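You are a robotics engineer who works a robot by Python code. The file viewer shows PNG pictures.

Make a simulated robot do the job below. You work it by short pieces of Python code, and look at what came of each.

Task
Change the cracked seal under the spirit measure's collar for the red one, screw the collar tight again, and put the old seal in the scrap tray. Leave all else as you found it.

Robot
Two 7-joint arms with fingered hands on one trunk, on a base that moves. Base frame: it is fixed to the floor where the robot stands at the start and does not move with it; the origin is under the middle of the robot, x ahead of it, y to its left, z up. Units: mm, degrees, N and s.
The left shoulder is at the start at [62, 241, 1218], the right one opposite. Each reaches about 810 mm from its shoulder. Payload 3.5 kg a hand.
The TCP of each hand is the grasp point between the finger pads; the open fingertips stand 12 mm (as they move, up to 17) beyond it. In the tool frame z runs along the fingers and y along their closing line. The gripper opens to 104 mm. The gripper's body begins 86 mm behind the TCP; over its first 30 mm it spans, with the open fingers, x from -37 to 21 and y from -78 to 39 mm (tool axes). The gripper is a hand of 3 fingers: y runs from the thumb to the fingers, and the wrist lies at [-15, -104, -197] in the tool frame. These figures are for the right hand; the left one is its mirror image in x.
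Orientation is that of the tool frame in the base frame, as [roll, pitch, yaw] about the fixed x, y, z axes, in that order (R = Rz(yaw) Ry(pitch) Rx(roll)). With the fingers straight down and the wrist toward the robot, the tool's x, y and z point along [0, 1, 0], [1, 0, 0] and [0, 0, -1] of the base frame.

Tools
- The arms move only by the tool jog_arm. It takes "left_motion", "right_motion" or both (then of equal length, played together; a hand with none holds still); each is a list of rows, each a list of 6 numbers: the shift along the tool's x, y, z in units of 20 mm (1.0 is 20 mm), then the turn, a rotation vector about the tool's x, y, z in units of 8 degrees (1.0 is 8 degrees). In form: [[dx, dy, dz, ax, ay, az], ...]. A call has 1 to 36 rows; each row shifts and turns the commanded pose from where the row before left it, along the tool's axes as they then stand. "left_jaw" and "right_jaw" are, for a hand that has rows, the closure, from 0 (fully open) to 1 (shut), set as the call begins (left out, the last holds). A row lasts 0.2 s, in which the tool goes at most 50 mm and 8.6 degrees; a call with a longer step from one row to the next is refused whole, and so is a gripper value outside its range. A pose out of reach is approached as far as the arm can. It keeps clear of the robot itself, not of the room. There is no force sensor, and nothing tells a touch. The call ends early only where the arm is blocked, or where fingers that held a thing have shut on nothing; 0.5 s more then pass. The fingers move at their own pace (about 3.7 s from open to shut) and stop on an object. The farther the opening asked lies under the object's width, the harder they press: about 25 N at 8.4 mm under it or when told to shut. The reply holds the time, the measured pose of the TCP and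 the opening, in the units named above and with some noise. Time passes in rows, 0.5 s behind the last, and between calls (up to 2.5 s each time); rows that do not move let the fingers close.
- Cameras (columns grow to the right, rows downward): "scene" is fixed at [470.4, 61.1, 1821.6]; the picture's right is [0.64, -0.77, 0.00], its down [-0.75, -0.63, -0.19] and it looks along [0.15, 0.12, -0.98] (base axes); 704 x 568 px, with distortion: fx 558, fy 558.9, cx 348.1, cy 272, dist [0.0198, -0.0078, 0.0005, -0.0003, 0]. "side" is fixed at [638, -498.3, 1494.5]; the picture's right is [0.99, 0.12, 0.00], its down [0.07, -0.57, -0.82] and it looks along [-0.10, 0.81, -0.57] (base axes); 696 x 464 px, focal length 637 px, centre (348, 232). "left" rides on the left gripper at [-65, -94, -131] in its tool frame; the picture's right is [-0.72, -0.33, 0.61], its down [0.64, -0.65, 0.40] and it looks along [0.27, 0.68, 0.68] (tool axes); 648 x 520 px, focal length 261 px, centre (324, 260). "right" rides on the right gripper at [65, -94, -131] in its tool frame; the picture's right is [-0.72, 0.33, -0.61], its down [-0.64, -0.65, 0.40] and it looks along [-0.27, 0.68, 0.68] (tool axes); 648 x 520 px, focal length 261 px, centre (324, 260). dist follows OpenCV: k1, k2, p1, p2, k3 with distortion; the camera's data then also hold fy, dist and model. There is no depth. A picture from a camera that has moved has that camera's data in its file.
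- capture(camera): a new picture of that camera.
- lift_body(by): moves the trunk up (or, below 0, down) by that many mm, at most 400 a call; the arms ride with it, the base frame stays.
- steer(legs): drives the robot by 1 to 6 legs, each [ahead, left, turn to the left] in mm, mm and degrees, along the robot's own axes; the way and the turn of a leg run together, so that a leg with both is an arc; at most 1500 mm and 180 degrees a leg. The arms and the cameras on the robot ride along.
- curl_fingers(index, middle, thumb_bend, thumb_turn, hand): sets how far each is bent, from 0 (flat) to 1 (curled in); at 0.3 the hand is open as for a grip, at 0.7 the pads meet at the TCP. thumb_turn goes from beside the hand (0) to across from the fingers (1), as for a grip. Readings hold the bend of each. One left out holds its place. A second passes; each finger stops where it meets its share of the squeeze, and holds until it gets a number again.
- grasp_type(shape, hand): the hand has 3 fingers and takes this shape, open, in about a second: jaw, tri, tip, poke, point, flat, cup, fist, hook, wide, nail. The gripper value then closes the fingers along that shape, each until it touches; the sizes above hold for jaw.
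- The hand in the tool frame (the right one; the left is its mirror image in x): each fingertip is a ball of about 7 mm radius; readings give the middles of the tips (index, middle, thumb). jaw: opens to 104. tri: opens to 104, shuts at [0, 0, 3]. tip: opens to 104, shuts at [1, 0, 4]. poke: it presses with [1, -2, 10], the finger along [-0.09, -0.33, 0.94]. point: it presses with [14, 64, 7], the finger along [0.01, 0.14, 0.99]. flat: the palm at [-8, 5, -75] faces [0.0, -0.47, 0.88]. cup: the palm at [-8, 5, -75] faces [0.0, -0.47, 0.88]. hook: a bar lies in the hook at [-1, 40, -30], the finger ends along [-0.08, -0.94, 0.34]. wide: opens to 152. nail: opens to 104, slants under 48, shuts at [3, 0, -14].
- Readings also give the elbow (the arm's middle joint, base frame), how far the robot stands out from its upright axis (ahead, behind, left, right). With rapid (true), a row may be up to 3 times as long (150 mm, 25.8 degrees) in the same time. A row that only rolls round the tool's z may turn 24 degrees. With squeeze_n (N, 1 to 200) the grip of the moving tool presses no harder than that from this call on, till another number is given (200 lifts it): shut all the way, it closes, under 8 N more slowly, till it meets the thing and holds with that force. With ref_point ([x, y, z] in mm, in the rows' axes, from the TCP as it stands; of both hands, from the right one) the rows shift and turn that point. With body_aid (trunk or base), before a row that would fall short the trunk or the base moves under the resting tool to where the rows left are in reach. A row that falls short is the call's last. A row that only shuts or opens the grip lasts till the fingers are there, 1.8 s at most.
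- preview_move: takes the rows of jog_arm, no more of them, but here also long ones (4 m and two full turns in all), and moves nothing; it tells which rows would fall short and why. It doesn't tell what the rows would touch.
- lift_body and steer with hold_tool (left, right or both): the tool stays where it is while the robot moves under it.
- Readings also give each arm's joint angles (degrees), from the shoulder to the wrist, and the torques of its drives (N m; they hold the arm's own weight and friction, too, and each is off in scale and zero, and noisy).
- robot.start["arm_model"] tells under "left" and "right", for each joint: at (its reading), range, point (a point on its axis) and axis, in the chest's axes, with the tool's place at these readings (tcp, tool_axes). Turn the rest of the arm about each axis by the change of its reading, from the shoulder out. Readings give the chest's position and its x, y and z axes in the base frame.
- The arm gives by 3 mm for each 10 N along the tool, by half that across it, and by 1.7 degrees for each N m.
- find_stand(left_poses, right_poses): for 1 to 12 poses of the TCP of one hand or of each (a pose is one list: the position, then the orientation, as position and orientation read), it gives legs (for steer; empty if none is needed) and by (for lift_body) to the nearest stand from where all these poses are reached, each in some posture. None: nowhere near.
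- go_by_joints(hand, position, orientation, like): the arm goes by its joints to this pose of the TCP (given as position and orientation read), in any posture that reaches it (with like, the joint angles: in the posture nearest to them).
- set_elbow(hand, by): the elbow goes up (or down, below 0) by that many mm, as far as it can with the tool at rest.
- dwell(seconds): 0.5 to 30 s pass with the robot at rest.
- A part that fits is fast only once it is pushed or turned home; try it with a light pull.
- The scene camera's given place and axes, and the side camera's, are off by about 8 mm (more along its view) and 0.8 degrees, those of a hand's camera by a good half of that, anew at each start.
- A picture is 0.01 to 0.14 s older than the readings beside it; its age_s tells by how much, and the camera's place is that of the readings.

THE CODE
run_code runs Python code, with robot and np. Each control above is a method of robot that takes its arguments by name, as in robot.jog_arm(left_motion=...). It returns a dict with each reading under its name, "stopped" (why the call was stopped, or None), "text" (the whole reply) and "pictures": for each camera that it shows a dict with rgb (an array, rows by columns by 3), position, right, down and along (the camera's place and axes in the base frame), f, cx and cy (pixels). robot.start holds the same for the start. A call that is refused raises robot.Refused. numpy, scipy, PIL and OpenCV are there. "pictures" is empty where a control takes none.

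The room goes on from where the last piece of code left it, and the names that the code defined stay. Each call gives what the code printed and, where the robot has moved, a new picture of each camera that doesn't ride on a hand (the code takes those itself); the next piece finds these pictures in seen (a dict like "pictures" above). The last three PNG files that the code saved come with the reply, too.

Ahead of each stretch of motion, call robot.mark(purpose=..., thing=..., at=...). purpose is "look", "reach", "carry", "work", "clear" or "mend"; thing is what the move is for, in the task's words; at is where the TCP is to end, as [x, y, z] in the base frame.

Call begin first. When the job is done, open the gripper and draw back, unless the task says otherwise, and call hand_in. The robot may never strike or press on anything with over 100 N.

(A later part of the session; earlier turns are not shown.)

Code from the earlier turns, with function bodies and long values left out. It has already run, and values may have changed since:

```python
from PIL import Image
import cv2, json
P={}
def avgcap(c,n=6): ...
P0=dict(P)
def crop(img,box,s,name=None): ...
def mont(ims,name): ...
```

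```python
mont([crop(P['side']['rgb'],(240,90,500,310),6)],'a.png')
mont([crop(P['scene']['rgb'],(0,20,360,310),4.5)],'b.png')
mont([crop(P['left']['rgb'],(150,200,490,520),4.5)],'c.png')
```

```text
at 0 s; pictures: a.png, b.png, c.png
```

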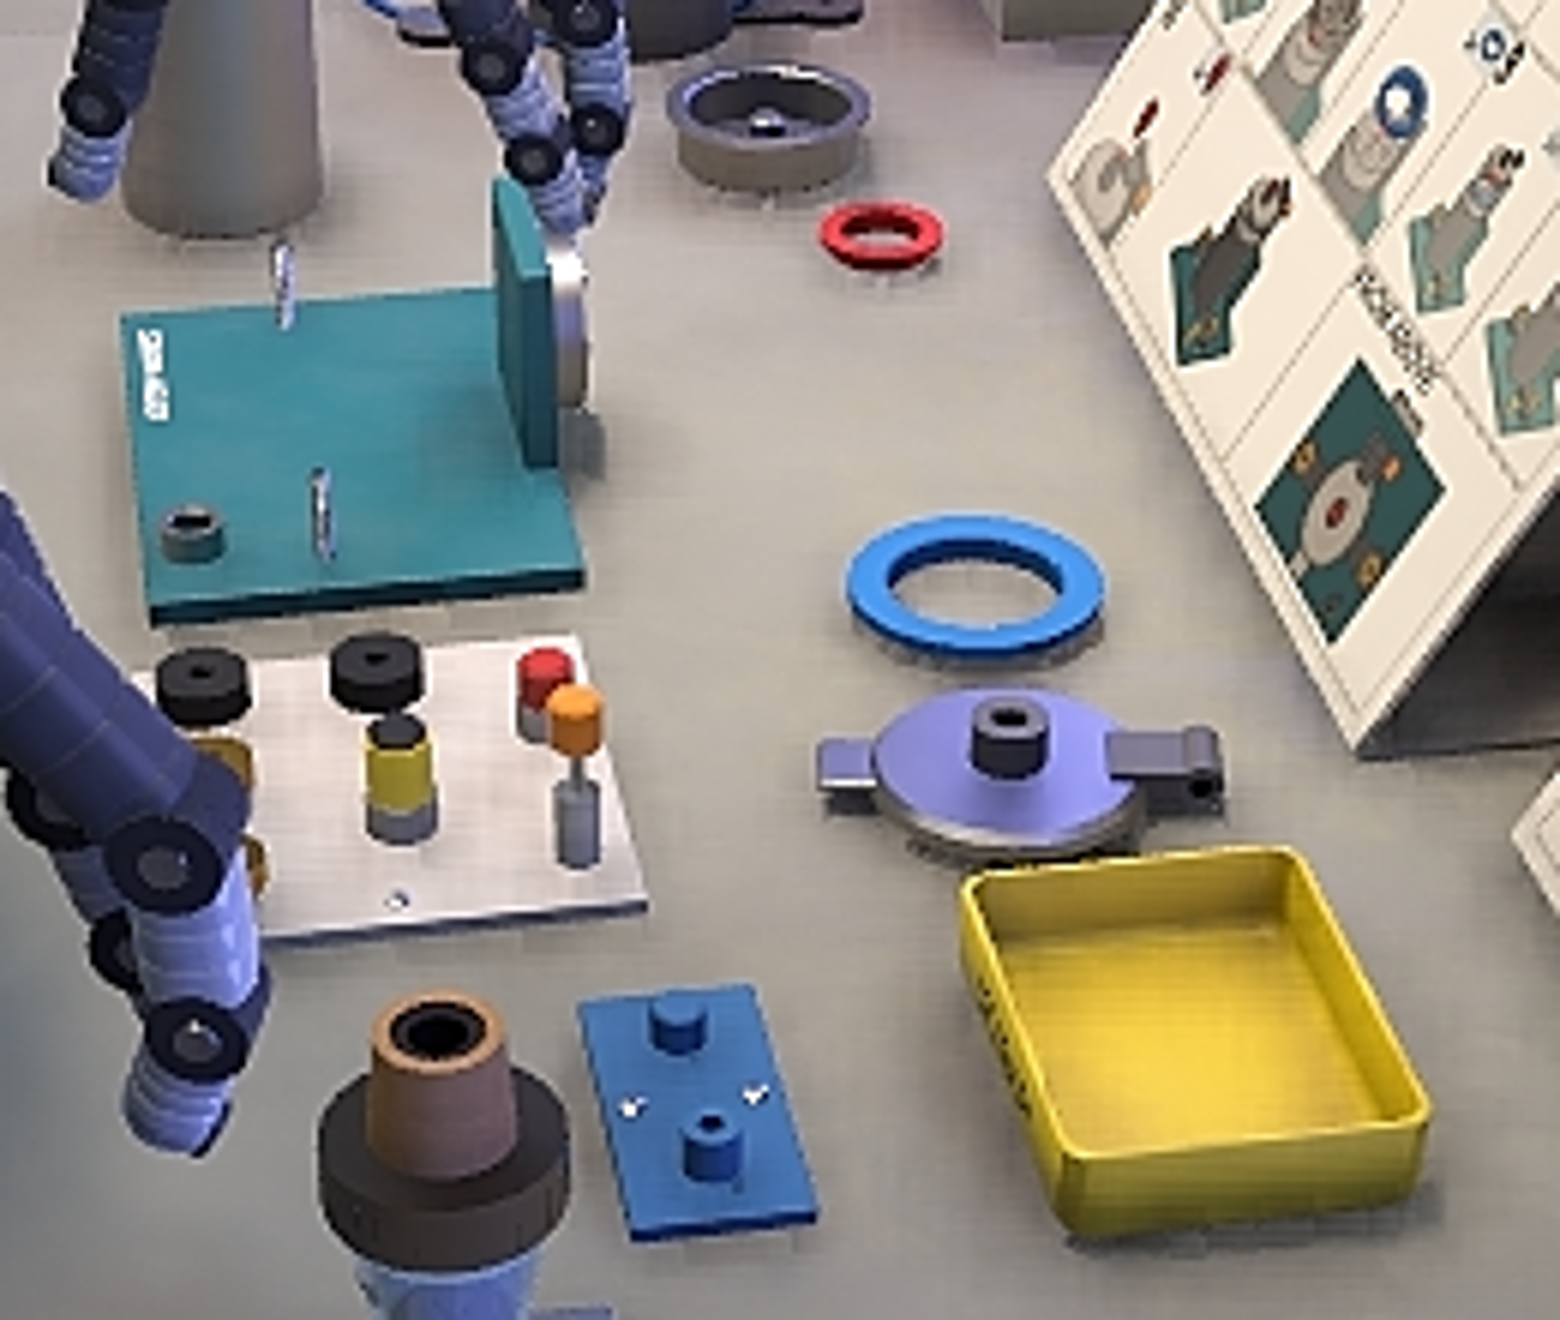

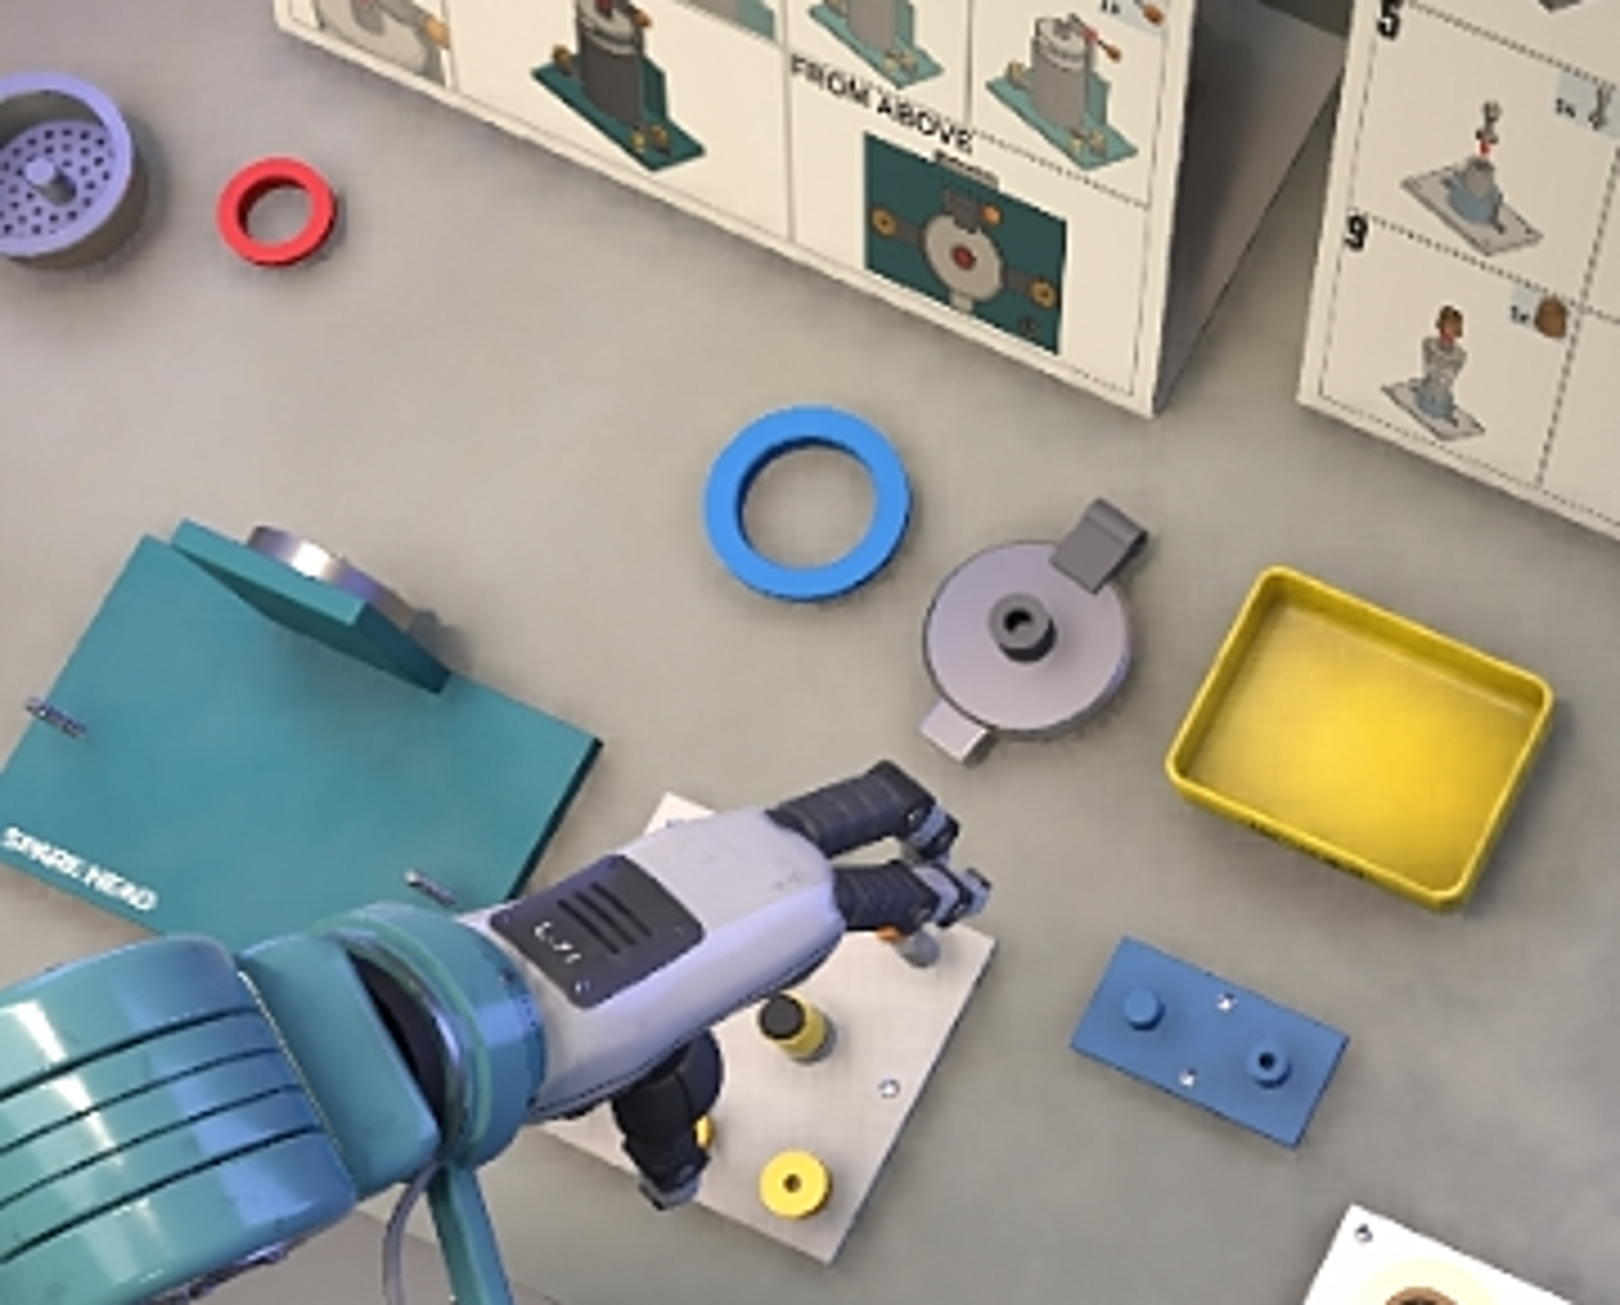

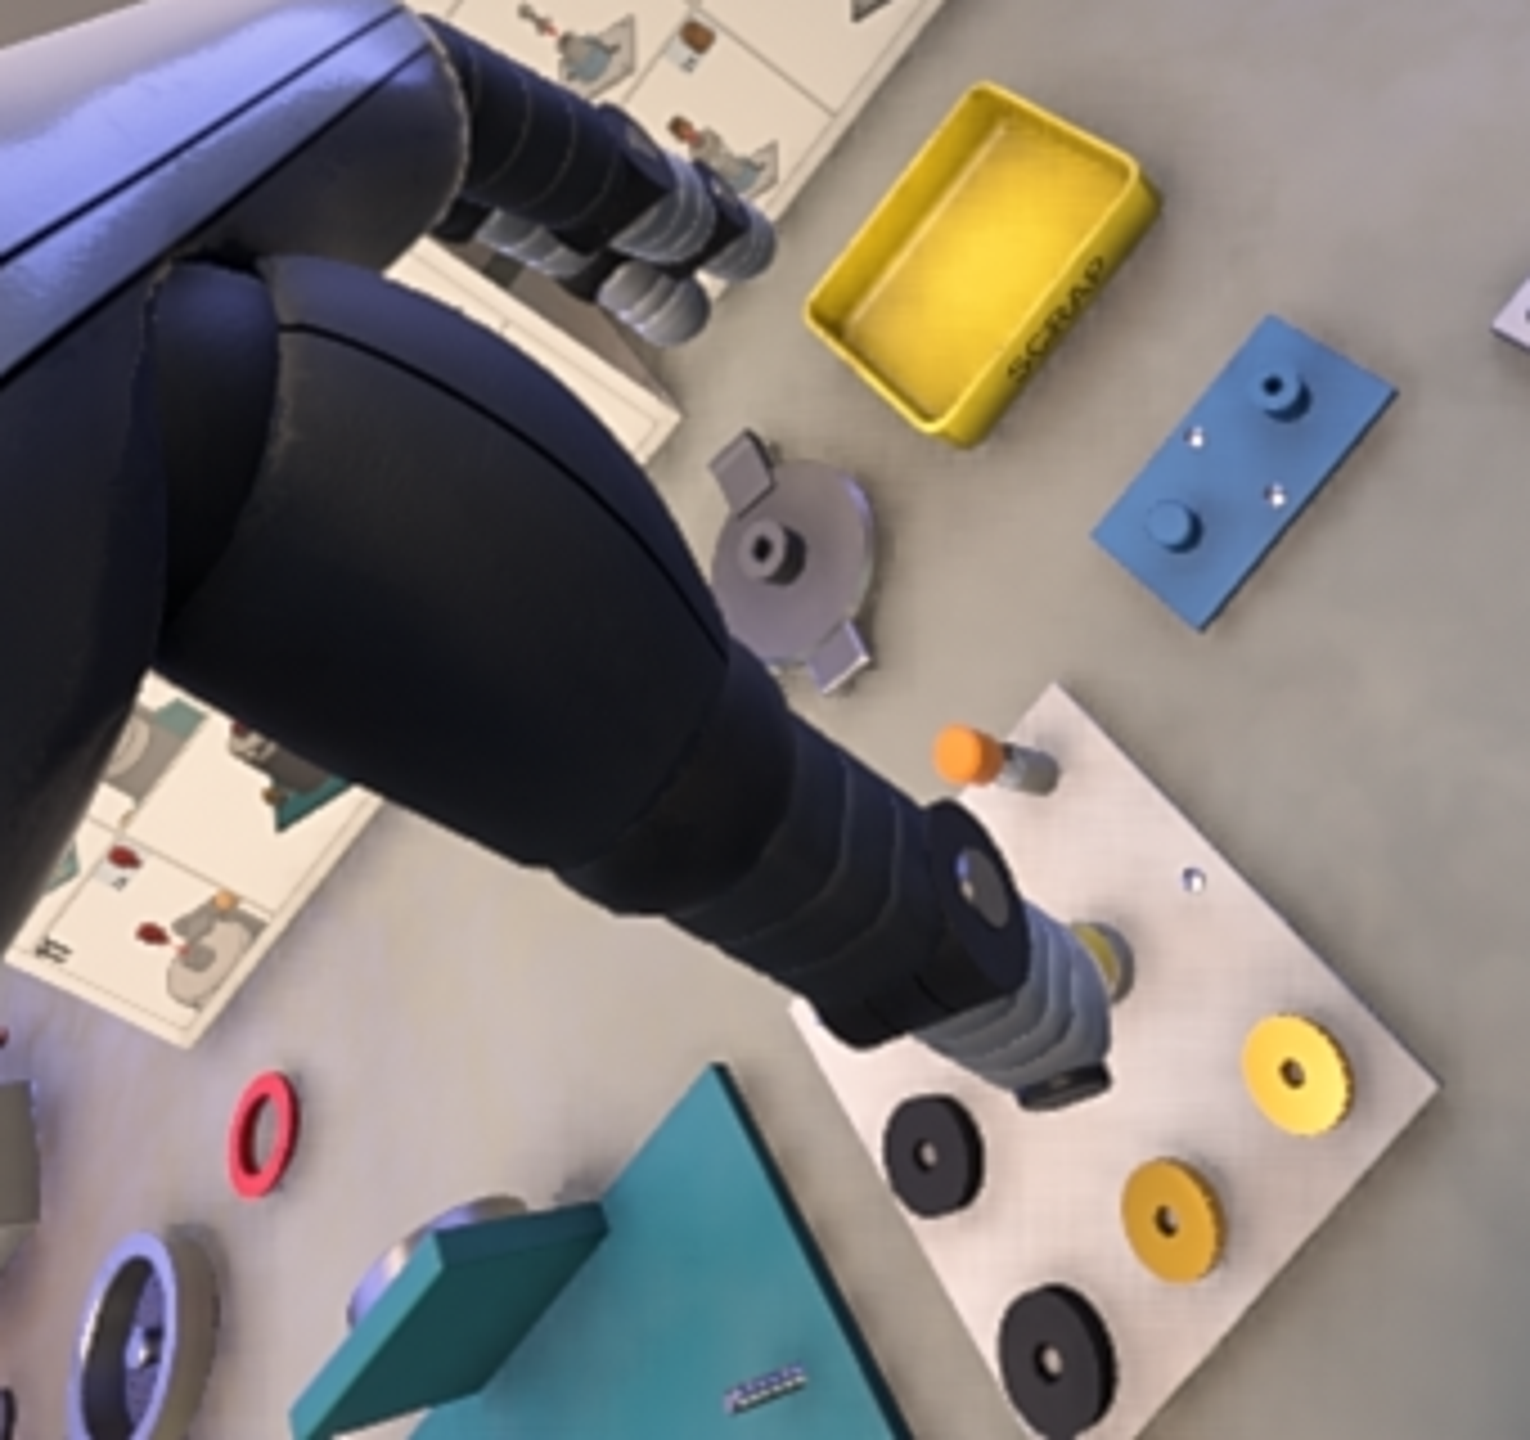

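```python
from scipy.spatial.transform import Rotation as Rot
from scipy.optimize import least_squares
np.set_printoptions(precision=2,suppress=True,linewidth=160)
CAMS=['scene','side','left','right']
corr={c:np.zeros(6) for c in CAMS}
V={}  # views
def addview(name,cam,p):
    q=dict(p); q['cam']=cam
    R=np.array([q['right'],q['down'],q['along']],float).T
    U,_,Vt=np.linalg.svd(R); q['R']=U@Vt; q['position']=np.array(q['position'],float); q['d']=np.zeros(6)
    V[name]=q; return q
for c in CAMS: addview(c+'0',c,P0[c])
def campose(v,cr=None,d=None):
    c=(cr or corr)[v['cam']]+(v['d'] if d is None else d)
    return v['position']+v['R']@c[:3], v['R']@Rot.from_rotvec(np.radians(c[3:])).as_matrix()
def proj(v,X,cr=None,d=None):
    if isinstance(v,str): v=V[v]
    t,R=campose(v,cr,d); Y=(np.atleast_2d(X)-t)@R
    x=Y[:,0]/Y[:,2];y=Y[:,1]/Y[:,2]
    if v.get('dist') is not None:
        k1,k2,p1,p2,k3=v['dist'];r2=x*x+y*y;k=1+k1*r2+k2*r2**2+k3*r2**3
        x,y=x*k+2*p1*x*y+p2*(r2+2*x*x),y*k+p1*(r2+2*y*y)+2*p2*x*y
    o=np.stack([v['f']*x+v['cx'],v.get('fy',v['f'])*y+v['cy']],1)
    return o if np.ndim(X)>1 else o[0]
def ray(v,uv):
    if isinstance(v,str): v=V[v]
    t,R=campose(v)
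    x=(uv[0]-v['cx'])/v['f'];y=(uv[1]-v['cy'])/v.get('fy',v['f'])
    if v.get('dist') is not None:
        x,y=cv2.undistortPoints(np.array([[[x,y]]]),np.eye(3),np.array(v['dist']))[0,0]
    d=R@np.array([x,y,1.]);return t,d/np.linalg.norm(d)
def onz(v,uv,z):
    t,d=ray(v,uv);return t+d*(z-t[2])/d[2]
def tri(obs):
    A=np.zeros((3,3));b=np.zeros(3)
    for v,uv in obs.items():
        t,d=ray(v,uv);M=np.eye(3)-np.outer(d,d);A+=M;b+=M@t
    return np.linalg.solve(A,b)
OBS={}
def ob(view,org,s,xoff=0,**k):
    for n,(x,y) in k.items(): OBS.setdefault(n,{})[view]=np.array([org[0]+(x-xoff)/s,org[1]+y/s])
ob('side0',(270,240),7,s_mp=(136,541),s_pp=(459,504),s_pm=(529,843),s_mm=(178,884),cork=(301,153),c_mm=(133,926),c_pm=(587,870))
ob('scene0',(270,275),7,700,s_pp=(931,132),s_pm=(1292,298),s_mm=(1174,557),s_mp=(809,388),cork=(1016,286),c_pp=(912,87),c_pm=(1343,282),c_mm=(1194,610),c_mp=(761,408))
ob('left0',(475,155),5,s_pp=(86,575),s_mp=(384,721),s_mm=(682,373),cork=(336,149),c_pp=(33,587),c_mp=(406,783),c_mm=(767,357))
ob('right0',(0,160),5,800,s_pm=(1386,427),s_mm=(1241,620),cork=(1066,149),c_pm=(1437,420),c_mm=(1260,667),b_mm=(848,138),b_pm=(984,35))
ob('side0',(240,90),6,red=(882,231),lid=(1009,717),bs1=(631,1107),bs2=(756,1095),bh=(711,1123),bp=(678,1010),ws=(398,900),b_pp=(751,984),b_mp=(579,1001),b_mm=(631,1229),b_pm=(818,1209),t_pm=(584,568),w_pm=(648,900),blue=(976,580),sh_r=(1358,755),sh_l=(1046,180))
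ob('scene0',(0,20),4.5,red=(276,210),lid=(1018,622),bs1=(1188,1078),bs2=(1226,1001),bh=(1266,1060),bp=(1141,1005),ws=(889,1087),b_pp=(1125,936),b_mp=(1071,1043),b_mm=(1295,1145),b_pm=(1348,1038),t_pm=(597,738),w_pm=(995,937),w_mm=(829,1261),blue=(806,501),y1=(793,1183),sh_r=(1153,416),sh_l=(275,24))
ob('left0',(150,200),4.5,red=(261,1134),lid=(763,548),bs1=(1276,495),bs2=(1196,437),bh=(1273,385),bp=(1168,522),ws=(1193,879),b_pp=(1091,537),b_mp=(1200,628),b_mm=(1395,389),b_pm=(1272,314),t_pm=(714,1064),w_pm=(1056,682),w_mm=(1439,1085),y1=(1293,1073),sh_r=(682,414),sh_l=(188,1048))
ob('side0',(480,70),4,B_tl=(490,62),B_bl=(47,637),B_br=(497,1388),fa=(463,1098),r7=(546,749))
ob('scene0',(280,0),5,B_bl=(42,542),B_br=(1078,988),B_tr=(1518,230),fa=(910,805),r7=(804,493))
ob('left0',(0,0),2,B_tl=(379,362),B_br=(852,226),fa=(773,259),r7=(659,255))
ob('right0',(0,0),2,B_bl=(81,84),B_br=(506,355),B_tr=(647,124),fa=(460,281),r7=(436,152))
PT={}
def BA(verbose=True,extra=None):
    names=[n for n in OBS if len(OBS[n])>1]
    hv=[n for n in V if V[n]['cam'] in('left','right') and any(n in OBS[k] for k in names)]
    x0=np.concatenate([corr[c] for c in CAMS]+[V[n]['d'] for n in hv]+[tri(OBS[n]) for n in names])
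    sig={'scene':[5,5,8,.5,.5,.5],'side':[5,5,8,.5,.5,.5],'left':[2.5,2.5,4,.3,.3,.3],'right':[2.5,2.5,4,.3,.3,.3]}
    o=24+6*len(hv)
    byview={}
    for i,n in enumerate(names):
        for v,uv in OBS[n].items(): byview.setdefault(v,[]).append((i,uv))
    def f(x,det=False):
        cr={c:x[6*i:6*i+6] for i,c in enumerate(CAMS)}
        dd={n:x[24+6*i:30+6*i] for i,n in enumerate(hv)}
        X=x[o:].reshape(-1,3)
        r=[cr[c]/sig[c] for c in CAMS]+[dd[n]/np.array([.5,.5,.5,.1,.1,.1]) for n in hv];D={}
        for v,l in byview.items():
            e=proj(V[v],X[[i for i,_ in l]],cr,dd.get(v))-np.array([u for _,u in l])
            r.append(e.ravel()/0.35); D[v]=[(names[i],ee) for (i,_),ee in zip(l,e)]
        if extra: r.append(extra(dict(zip(names,X)),cr))
        return D if det else np.concatenate(r)
    s=least_squares(f,x0,loss='soft_l1',f_scale=2)
    for i,c in enumerate(CAMS): corr[c]=s.x[6*i:6*i+6]
    for i,n in enumerate(hv): V[n]['d']=s.x[24+6*i:30+6*i]
    sd=np.sqrt(np.diag(np.linalg.inv(s.jac.T@s.jac)))
    for i,n in enumerate(names):
        PT[n]=s.x[o+3*i:o+3+3*i]
        if verbose: print(n,PT[n],sd[o+3*i:o+3+3*i])
    print(corr)
    for v,l in f(s.x,True).items():
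        print(v,'rms',np.sqrt(np.mean([e**2 for _,e in l])).round(2),[(n,e.round(1)) for n,e in l if np.abs(e).max()>0.9])
def lev(X,cr):
    r=[]
    for g in (['s_mp','s_pp','s_pm','s_mm'],['c_mp','c_pp','c_pm','c_mm'],['b_mp','b_pp','b_pm','b_mm'],['B_bl','B_br','sh_l','sh_r']):
        z=np.array([X[n][2] for n in g]); r+=list((z-z.mean())/(0.3 if g[0]!='B_bl' else 1.))
    return np.array(r)
BA(extra=lev)
```

```text
s_mp [460.18 191.2  848.14] [3.04 2.21 4.46]
s_pp [527.08 210.33 848.19] [3.26 2.3  4.46]
s_pm [554.06 114.56 848.19] [3.29 2.12 4.46]
s_mm [487.19  95.48 848.28] [3.05 2.06 4.45]
cork [506.93 152.79 985.27] [2.93 2.   3.62]
c_mm [480.59  83.84 847.75] [3.03 2.06 4.46]
c_pm [565.71 108.02 847.87] [3.33 2.14 4.46]
c_pp [533.02 221.68 847.77] [3.31 2.34 4.47]
c_mp [447.88 197.99 847.69] [3.02 2.23 4.47]
b_mm [535.93 254.46 845.09] [3.31 2.46 4.52]
b_pm [582.43 267.17 845.12] [3.51 2.55 4.52]
red [557.93 842.8  848.03] [4.36 6.66 5.  ]
lid [622.21 474.42 868.15] [3.91 3.72 4.54]
bs1 [529.34 303.98 845.77] [3.35 2.69 4.56]
bs2 [562.14 313.41 845.23] [3.48 2.75 4.57]
bh [553.35 282.04 859.99] [3.39 2.58 4.46]
bp [538.55 335.7  855.46] [3.41 2.85 4.52]
ws [450.21 391.72 845.51] [3.24 3.18 4.65]
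b_pp [555.69 362.87 845.12] [3.52 3.01 4.52]
b_mp [509.07 348.95 845.19] [3.33 2.91 4.52]
t_pm [478.58 579.03 848.41] [3.6  4.51 4.78]
w_pm [521.76 401.26 844.09] [3.45 3.25 4.64]
blue [607.36 584.04 849.82] [4.05 4.61 4.84]
sh_r [729.07 503.21 843.92] [4.5  4.01 4.74]
sh_l [619.26 907.48 844.06] [4.73 7.13 4.84]
w_mm [384.29 362.05 845.1 ] [3.1  3.3  6.97]
y1 [398.88 389.23 860.03] [3.13 3.51 6.5 ]
B_tl [ 915.71  502.97 1103.97] [5.37 4.01 3.52]
B_bl [773.22 462.75 844.74] [4.7  3.82 4.76]
B_br [887.27  61.12 843.74] [5.03 2.59 4.65]
fa [884.42 146.76 884.96] [4.99 2.58 4.4 ]
r7 [910.16 232.08 967.83] [5.12 2.73 3.98]
B_tr [1032.5   101.14 1100.87] [5.85 2.72 3.63]
{'scene': array([ 4.81,  1.73,  3.73, -0.51, -0.22, -0.34]), 'side': array([-2.66,  0.14,  2.95,  0.16, -0.39,  0.08]), 'left': array([-0.51,  0.7 ,  7.83, -0.11,  0.15, -0.18]), 'right': array([ 1.34,  0.11, -6.35,  0.16,  0.19,  0.28])}
side0 rms 0.18 []
scene0 rms 0.16 []
left0 rms 0.17 []
right0 rms 0.25 []
at 0 s; pictures: none, as the robot has not moved
```

```python
from PIL import ImageDraw
def circ(c,r,z,n=72):
    a=np.linspace(0,2*np.pi,n+1);return np.stack([c[0]+r*np.cos(a),c[1]+r*np.sin(a),np.full(n+1,z)],1)
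def over(view,box,s,curves,col=(0,255,0),gain=1.):
    v=V[view];im=crop(255*(np.clip(v['rgb'],0,255)/255.)**(1/gain),box,s);d=ImageDraw.Draw(im)
    for C in curves:
        uv=(proj(v,np.atleast_2d(C))-np.array(box[:2]))*s
        for p in uv: d.ellipse([p[0]-1,p[1]-1,p[0]+1,p[1]+1],fill=col)
    return im
def boxat(view,X,h,w=None):
    u=proj(view,X);w=w or h;return (int(u[0]-w),int(u[1]-h),int(u[0]+w),int(u[1]+h))
def fitcirc(obs,c0,r0,z0,fixc=False,fixz=False):
    def f(x):
        c=c0 if fixc else x[:2]; z=z0 if fixz else x[3]
        return np.array([np.linalg.norm(onz(v,uv,z)[:2]-c)-x[2] for v,uv in obs]+list((x-np.r_[c0,r0,z0])*1e-4))
    s=least_squares(f,np.r_[c0,r0,z0]);return s.x,s.fun[:-4]
def pts(view,org,s,xoff,l): return [(view,np.array([org[0]+(x-xoff)/s,org[1]+y/s])) for x,y in l]
AX=PT['cork'][:2]
print('collar top',fitcirc(pts('left0',(475,155),5,0,[(161,265),(195,340),(310,369),(440,340),(525,270),(546,205),(500,138),(190,190)])+pts('right0',(0,160),5,800,[(888,205),(930,280),(1020,327),(1110,337),(1220,300),(1247,240),(1210,170),(930,145)])+pts('side0',(270,240),7,0,[(162,285),(300,364),(455,275),(220,345),(400,340)]),AX,28,957))
print('collar bot',fitcirc(pts('left0',(475,155),5,0,[(310,404),(430,385),(220,385)])+pts('right0',(0,160),5,800,[(1110,372),(1000,347),(1200,347)])+pts('side0',(270,240),7,0,[(305,433),(220,415),(400,413)]),AX,28,940,True))
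print('cork top',fitcirc(pts('left0',(475,155),5,0,[(228,170),(320,221),(445,130),(365,79),(270,104),(410,185)])+pts('right0',(0,160),5,800,[(962,135),(1050,89),(1170,160),(1085,210)])+pts('side0',(270,240),7,0,[(222,153),(382,153),(301,103),(301,204)]),AX,14,985))
print('cork bot',fitcirc(pts('left0',(475,155),5,0,[(330,310),(250,285),(440,262)])+pts('right0',(0,160),5,800,[(1090,289),(990,255),(1170,265)])+pts('side0',(270,240),7,0,[(305,327),(240,310),(370,310)]),AX,17,957,True))
print('red out',fitcirc(pts('scene0',(0,20),4.5,0,[(217,212),(276,156),(240,168),(315,168),(228,242)])+pts('side0',(240,90),6,0,[(820,232),(944,230),(882,200)]),PT['red'][:2],22,846))
print('red in',fitcirc(pts('scene0',(0,20),4.5,0,[(237,212),(276,174),(314,208),(276,246)])+pts('side0',(240,90),6,0,[(841,232),(922,230),(882,212),(882,248)]),PT['red'][:2],15,846))
mont([crop(P0['side']['rgb'],(370,115,405,145),16),crop(P0['scene']['rgb'],(42,48,82,88),14),crop(P0['left']['rgb'],(190,432,226,472),14)],'a.png')
# rectified board
o=PT['B_bl'];ex=PT['B_br']-o;W=np.linalg.norm(ex);ex/=W;ey=PT['B_tl']-o;ey-=ex*(ey@ex);H=np.linalg.norm(ey);ey/=H
def rect(view,x0,x1,y0,y1,s):
    xs,ys=np.meshgrid(np.arange(x0,x1,1/s),np.arange(y1,y0,-1/s))
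    X=o+xs.reshape(-1,1)*ex+ys.reshape(-1,1)*ey
    uv=(proj(view,X)-0.5).astype(np.float32).reshape(xs.shape+(2,))
    return cv2.remap(V[view]['rgb'].astype(np.float32),uv[...,0],uv[...,1],cv2.INTER_CUBIC)
a=rect('scene0',0,W,0,H,4);b=rect('side0',0,W,0,H,4)
Image.fromarray(np.clip(a,0,255).astype(np.uint8)).save('b.png');Image.fromarray(np.clip(b,0,255).astype(np.uint8)).save('c.png')
```

```text
collar top (array([507.6 , 152.95,  27.92, 957.16]), array([-0.37,  1.21,  0.41, -0.13, -0.42,  0.17,  0.49,  0.17, -0.39, -0.73,  0.26,  0.71,  0.44, -0.45, -0.02, -0.39,  0.15, -0.03, -0.13, -0.64, -0.31]))
collar bot (array([506.93, 152.79,  26.36, 938.8 ]), array([-0.59, -0.66,  1.35,  0.41, -1.7 ,  0.66, -0.28, -0.13,  0.93]))
cork top (array([507.58, 152.86,  14.79, 985.04]), array([-0.21,  0.05, -0.23, -0.37, -0.  , -0.67, -0.06, -0.17,  0.26, -0.15,  0.47, -0.21,  0.62,  0.68]))
cork bot (array([506.93, 152.79,  15.51, 955.62]), array([-0.89, -0.02, -0.38, -0.33, -0.17,  0.94, -0.18,  0.26,  0.77]))
red out (array([558.1 , 841.66,  23.86, 850.69]), array([-0.13, -0.16,  0.26, -0.06, -0.2 ,  0.21,  0.05,  0.03]))
red in (array([557.94, 841.57,  15.92, 849.54]), array([ 0.09,  0.43, -0.02,  0.59, -0.44, -0.24, -0.23, -0.18]))
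at 0 s; pictures: a.png, b.png, c.png
```

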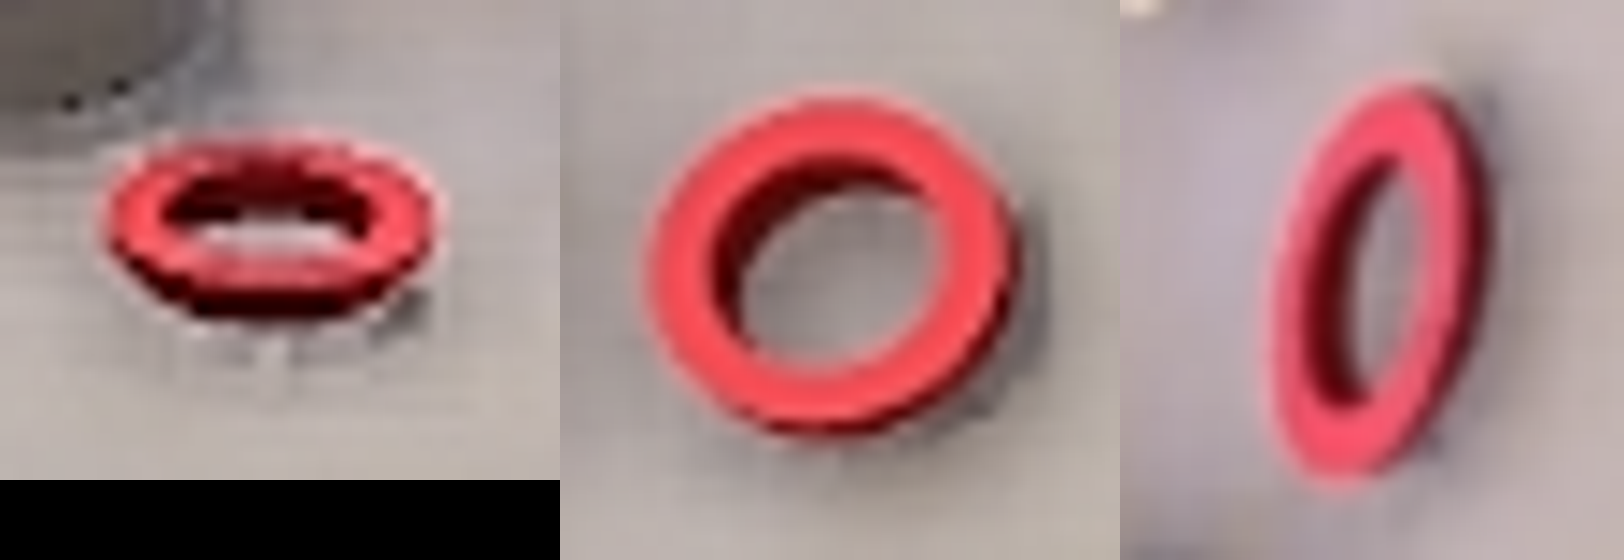

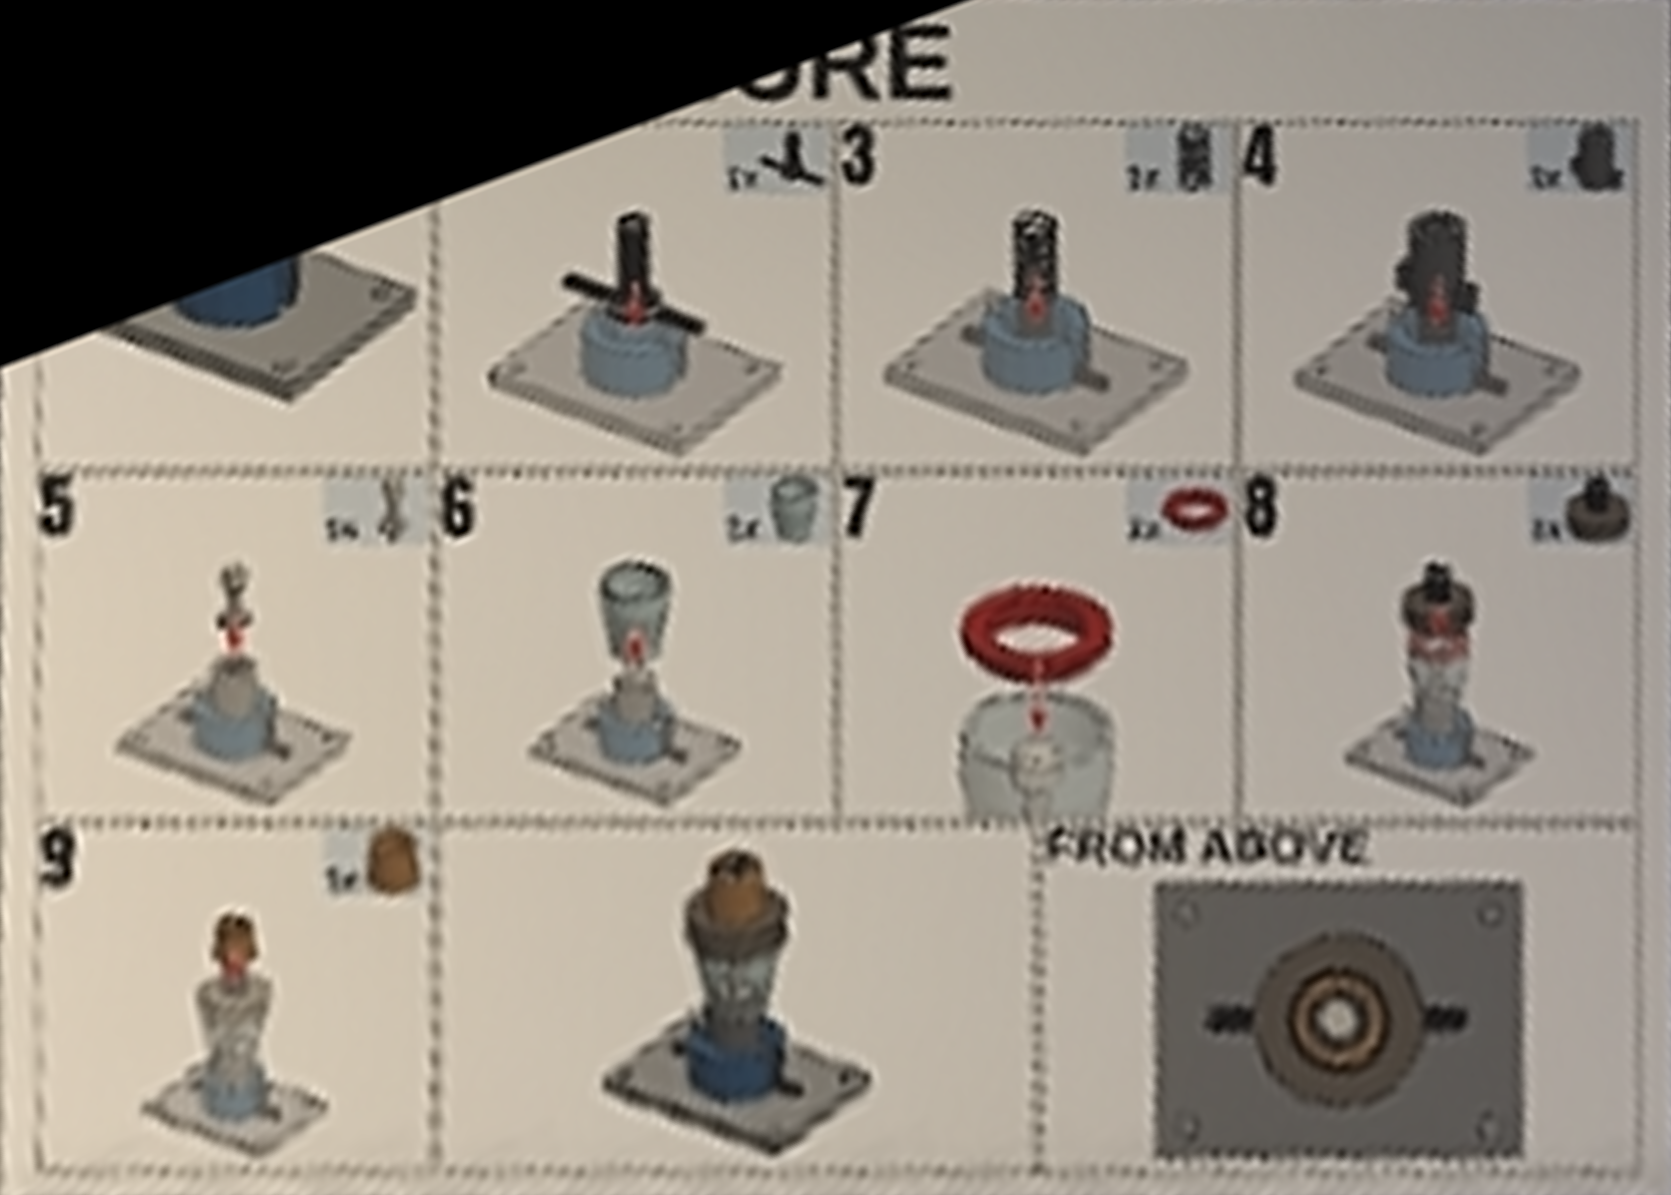

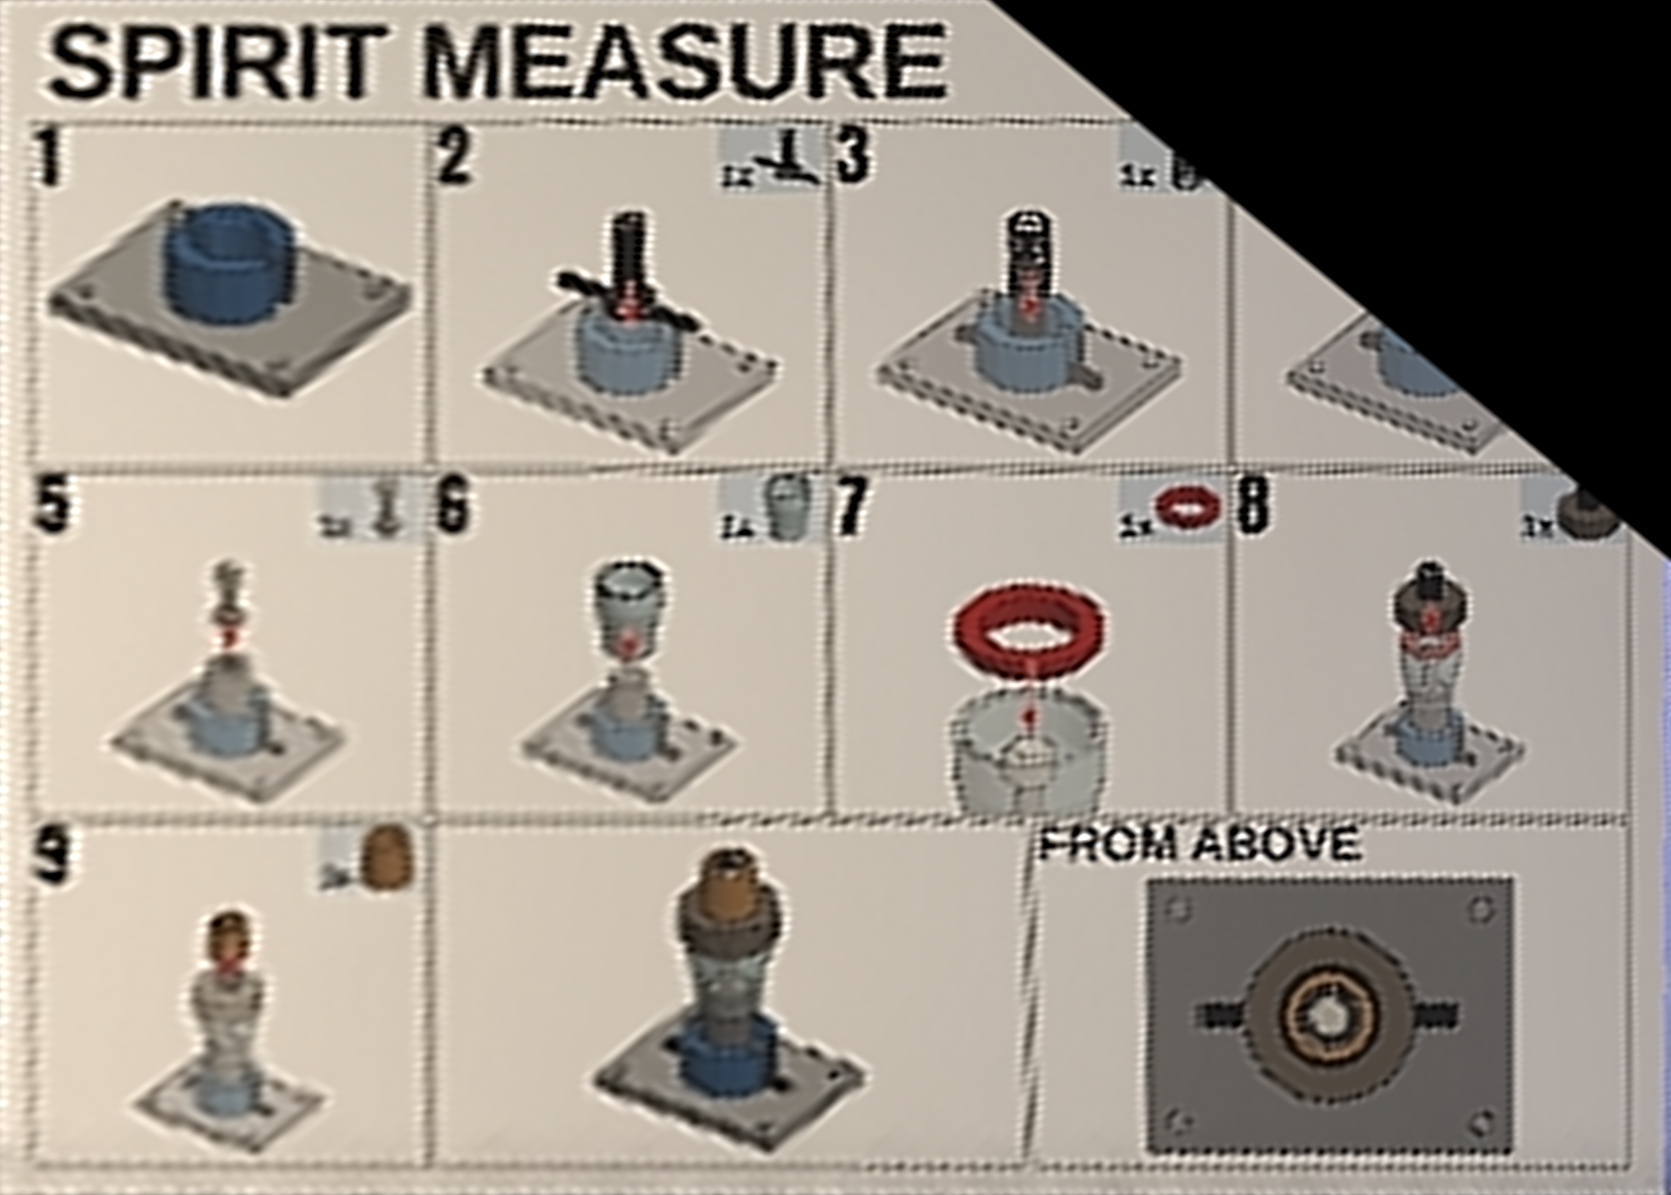

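```python
ZT=840.
e1=onz('scene0',(408,441),ZT);e2=onz('scene0',(150,326),ZT);e3=onz('side0',(234,460),ZT);e4=onz('side0',(231,60),ZT)
print(e1,e2,e3,e4)
ed=(e4-e3)[:2];ed/=np.linalg.norm(ed);en=np.array([ed[1],-ed[0]]);print('normal',en,np.degrees(np.arctan2(en[1],en[0])),'dist',en@e3[:2],en@e1[:2])
tr=[onz('scene0',(x/4.5,20+y/4.5),868) for x,y in [(1272,562),(1560,692),(1452,915),(1160,775)]];print(tr,np.mean(tr,0))
print('tray rim',tri({'scene0':(1275/4.5,20+572/4.5),'side0':(240+1290/6,90+851/6),'left0':(150+812/4.5,200+312/4.5)}))
def Rz(yaw,tilt=0): return Rot.from_euler('xyz',[180,0,yaw],degrees=True).as_matrix()@Rot.from_euler('x',tilt,degrees=True).as_matrix()
def Rori(o): return Rot.from_euler('xyz',o,degrees=True).as_matrix()
def ori(R): return Rot.from_matrix(R).as_euler('xyz',degrees=True)
def row(p0,R0,p1,R1):
    return list(R0.T@(np.array(p1)-p0)/20)+list(np.degrees(Rot.from_matrix(R0.T@R1).as_rotvec())/8)
S=robot.start
r=robot.find_stand(left_poses=[[558,842,850,180,0,120],[507,153,955,180,0,60],[680,335,870,180,0,90]],right_poses=[[507,153,957,180,0,y] for y in (60,120,180,240)])
print(r['text'])
p0=np.array(S['right_position']);R0=Rori(S['right_orientation'])
for tgt in [(450,-200),(400,-250),(500,-100)]:
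  for sg in (1,-1):
    p1=np.array([*tgt,957.]);rows=[row(p0,R0,p1,Rz(90))]+[[0,0,0,0,0,-sg*10/8]]*20
    print(tgt,sg,robot.preview_move(right_motion=rows)['text'])
```

```text
[454.81 -87.54 840.  ] [312.52 378.18 840.  ] [441.42 -52.07 840.  ] [  71.35 1265.09  840.  ]
normal [0.96 0.27] 15.692972819003295 dist 410.8764214672728 414.1767964394786
[array([706.74, 414.07, 868.  ]), array([739.9 , 290.53, 868.  ]), array([642.9 , 263.43, 868.  ]), array([611.41, 388.63, 868.  ])] [675.24 339.16 868.  ]
tray rim [704.06 410.56 868.25]
legs: [[150.0, 225.0, 0.0]]
by: 0.0
(450, -200) 1 every row is in reach
right fingertips at the last pose, as now bent (base frame): [[397.0, -226.0, 955.0], [391.0, -210.0, 954.0], [505.0, -180.0, 956.0]]
(450, -200) -1 right hand would fall short: row 14, 15, 16, 17, 18, 19, 20, 21 (row 14: joint 3, 7 at its end (1 is at the shoulder); short by 2.0 mm and 10.0 degrees; another posture of the arm reaches the last pose; with body_aid the robot looks for a place from which the rows are in reach)
right fingertips at the last pose, as now bent (base frame): [[393.0, -186.0, 955.0], [398.0, -170.0, 954.0], [505.0, -220.0, 956.0]]
(400, -250) 1 every row is in reach
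right fingertips at the last pose, as now bent (base frame): [[348.0, -276.0, 955.0], [341.0, -260.0, 954.0], [455.0, -230.0, 956.0]]
(400, -250) -1 right hand would fall short: row 11, 12, 13, 14, 15, 16, 17, 18, 19, 20, 21 (row 11: joint 6, 7 at its end (1 is at the shoulder); short by 2.0 mm and 5.0 degrees; another posture of the arm reaches the last pose; with body_aid the robot looks for a place from which the rows are in reach)
right fingertips at the last pose, as now bent (base frame): [[343.0, -236.0, 955.0], [348.0, -220.0, 954.0], [455.0, -270.0, 956.0]]
(500, -100) 1 every row is in reach
right fingertips at the last pose, as now bent (base frame): [[447.0, -126.0, 955.0], [441.0, -110.0, 954.0], [555.0, -80.0, 956.0]]
(500, -100) -1 right hand would fall short: row 15, 16, 17, 18, 19, 20, 21 (row 15: joint 3, 7 at its end (1 is at the shoulder); short by 2.0 mm and 5.0 degrees; another posture of the arm reaches the last pose; with body_aid the robot looks for a place from which the rows are in reach)
right fingertips at the last pose, as now bent (base frame): [[443.0, -86.0, 955.0], [448.0, -70.0, 954.0], [555.0, -120.0, 956.0]]
at 0 s; pictures: scene, side
```

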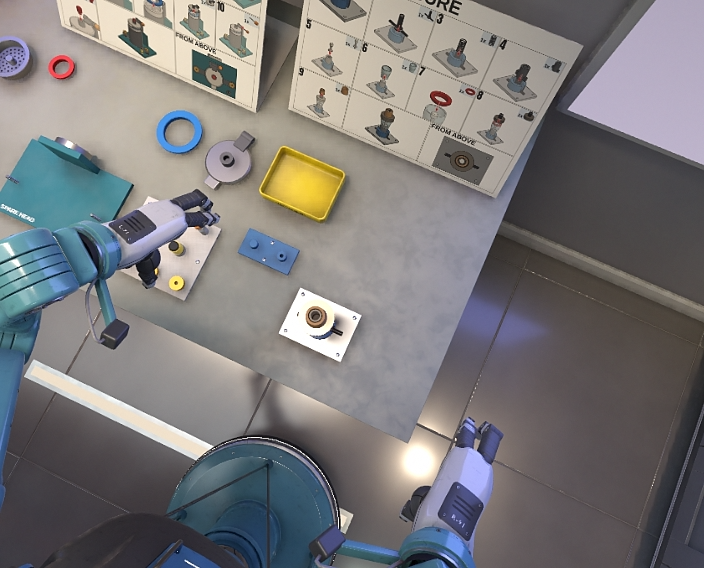

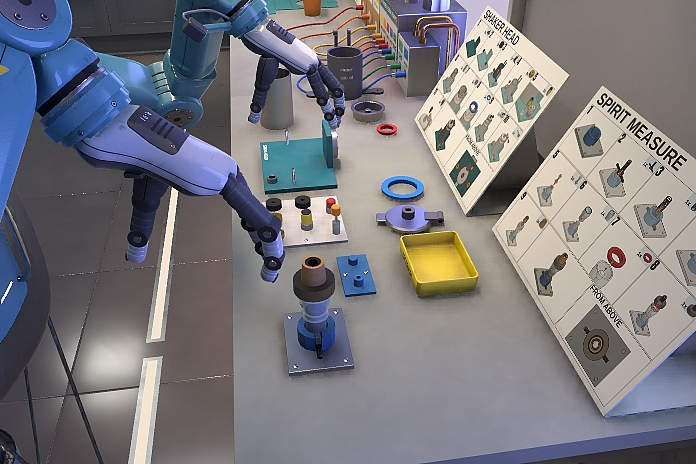

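```python
rs=[robot.capture(camera='right') for i in range(4)]
print(rs[0]['text'])
for r in rs: print(r.get('right_position'),r.get('right_orientation'),r.get('robot x, y, heading'),r['pictures']['right']['position'])
B=np.array([10,255,0.])
p0=np.array(S['left_position']);R0=Rori(S['left_orientation'])
for nm,t,ys in [('red',(558,842,848),(90,105,120,135,150)),('meas',(507,153,955),(0,20,40,60,90)),('tray',(670,345,860),(45,60,75,90))]:
    for y in ys:
        print(nm,y,robot.preview_move(left_motion=[row(p0,R0,np.array(t)-B,Rz(y))])['text'].split('\n')[0])
p0=np.array(S['right_position']);R0=Rori(S['right_orientation'])
for y0 in (-40,-30,-20):
    rows=[row(p0,R0,np.array([507,153,957.])-B,Rz(y0))]+[[0,0,0,0,0,-12/8]]*33
    print(y0,robot.preview_move(right_motion=rows)['text'])
print('teal top',tri({'scene0':(362/4.5,20+600/4.5),'side0':(240+548/6,90+272/6),'left0':(150+435/4.5,200+1233/4.5)}))
print('cup base',onz('side0',(277,122),840),'top',[onz('side0',(276,72),z) for z in (940,960,980)])
print('basket',onz('side0',(368,107),872))
```

```text
taken
None None None [ 369.5  -22.2 1302.5]
None None None [ 369.5  -22.2 1302.5]
None None None [ 369.5  -22.2 1302.5]
None None None [ 369.5  -22.2 1302.5]
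red 90 every row is in reach
red 105 every row is in reach
red 120 every row is in reach
red 135 every row is in reach
red 150 every row is in reach
meas 0 every row is in reach
meas 20 every row is in reach
meas 40 every row is in reach
meas 60 every row is in reach
meas 90 left hand would fall short: row 1 (row 1: the arm would meet the other arm; short by 47.0 mm and 0.0 degrees; the last pose is in reach with the trunk moved by 50.0 mm; with body_aid the robot looks for a place from which the rows are in reach)
tray 45 every row is in reach
tray 60 every row is in reach
tray 75 every row is in reach
tray 90 every row is in reach
-40 right hand would fall short: row 31, 32, 33, 34 (row 31: joint 6, 7 at its end (1 is at the shoulder); short by 2.0 mm and 6.0 degrees; another posture of the arm reaches the last pose; with body_aid the robot looks for a place from which the rows are in reach)
right fingertips at the last pose, as now bent (base frame): [[499.0, -161.0, 955.0], [482.0, -160.0, 954.0], [501.0, -43.0, 956.0]]
-30 right hand would fall short: row 30, 31, 32, 33, 34 (row 30: joint 6, 7 at its end (1 is at the shoulder); short by 1.0 mm and 5.0 degrees; another posture of the arm reaches the last pose; with body_aid the robot looks for a place from which the rows are in reach)
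right fingertips at the last pose, as now bent (base frame): [[509.0, -159.0, 955.0], [492.0, -162.0, 954.0], [491.0, -44.0, 956.0]]
-20 right hand would fall short: row 29, 30, 31, 32, 33, 34 (row 29: joint 6, 7 at its end (1 is at the shoulder); short by 1.0 mm and 3.0 degrees; another posture of the arm reaches the last pose; with body_aid the robot looks for a place from which the rows are in reach)
right fingertips at the last pose, as now bent (base frame): [[519.0, -156.0, 955.0], [503.0, -162.0, 954.0], [481.0, -46.0, 956.0]]
teal top [459.92 642.09 923.89]
cup base [294.69 866.44 840.  ] top [array([286.04, 927.65, 940.  ]), array([298.68, 876.12, 960.  ]), array([311.31, 824.6 , 980.  ])]
basket [508.12 904.49 872.  ]
at 0 s; pictures: scene, side
```

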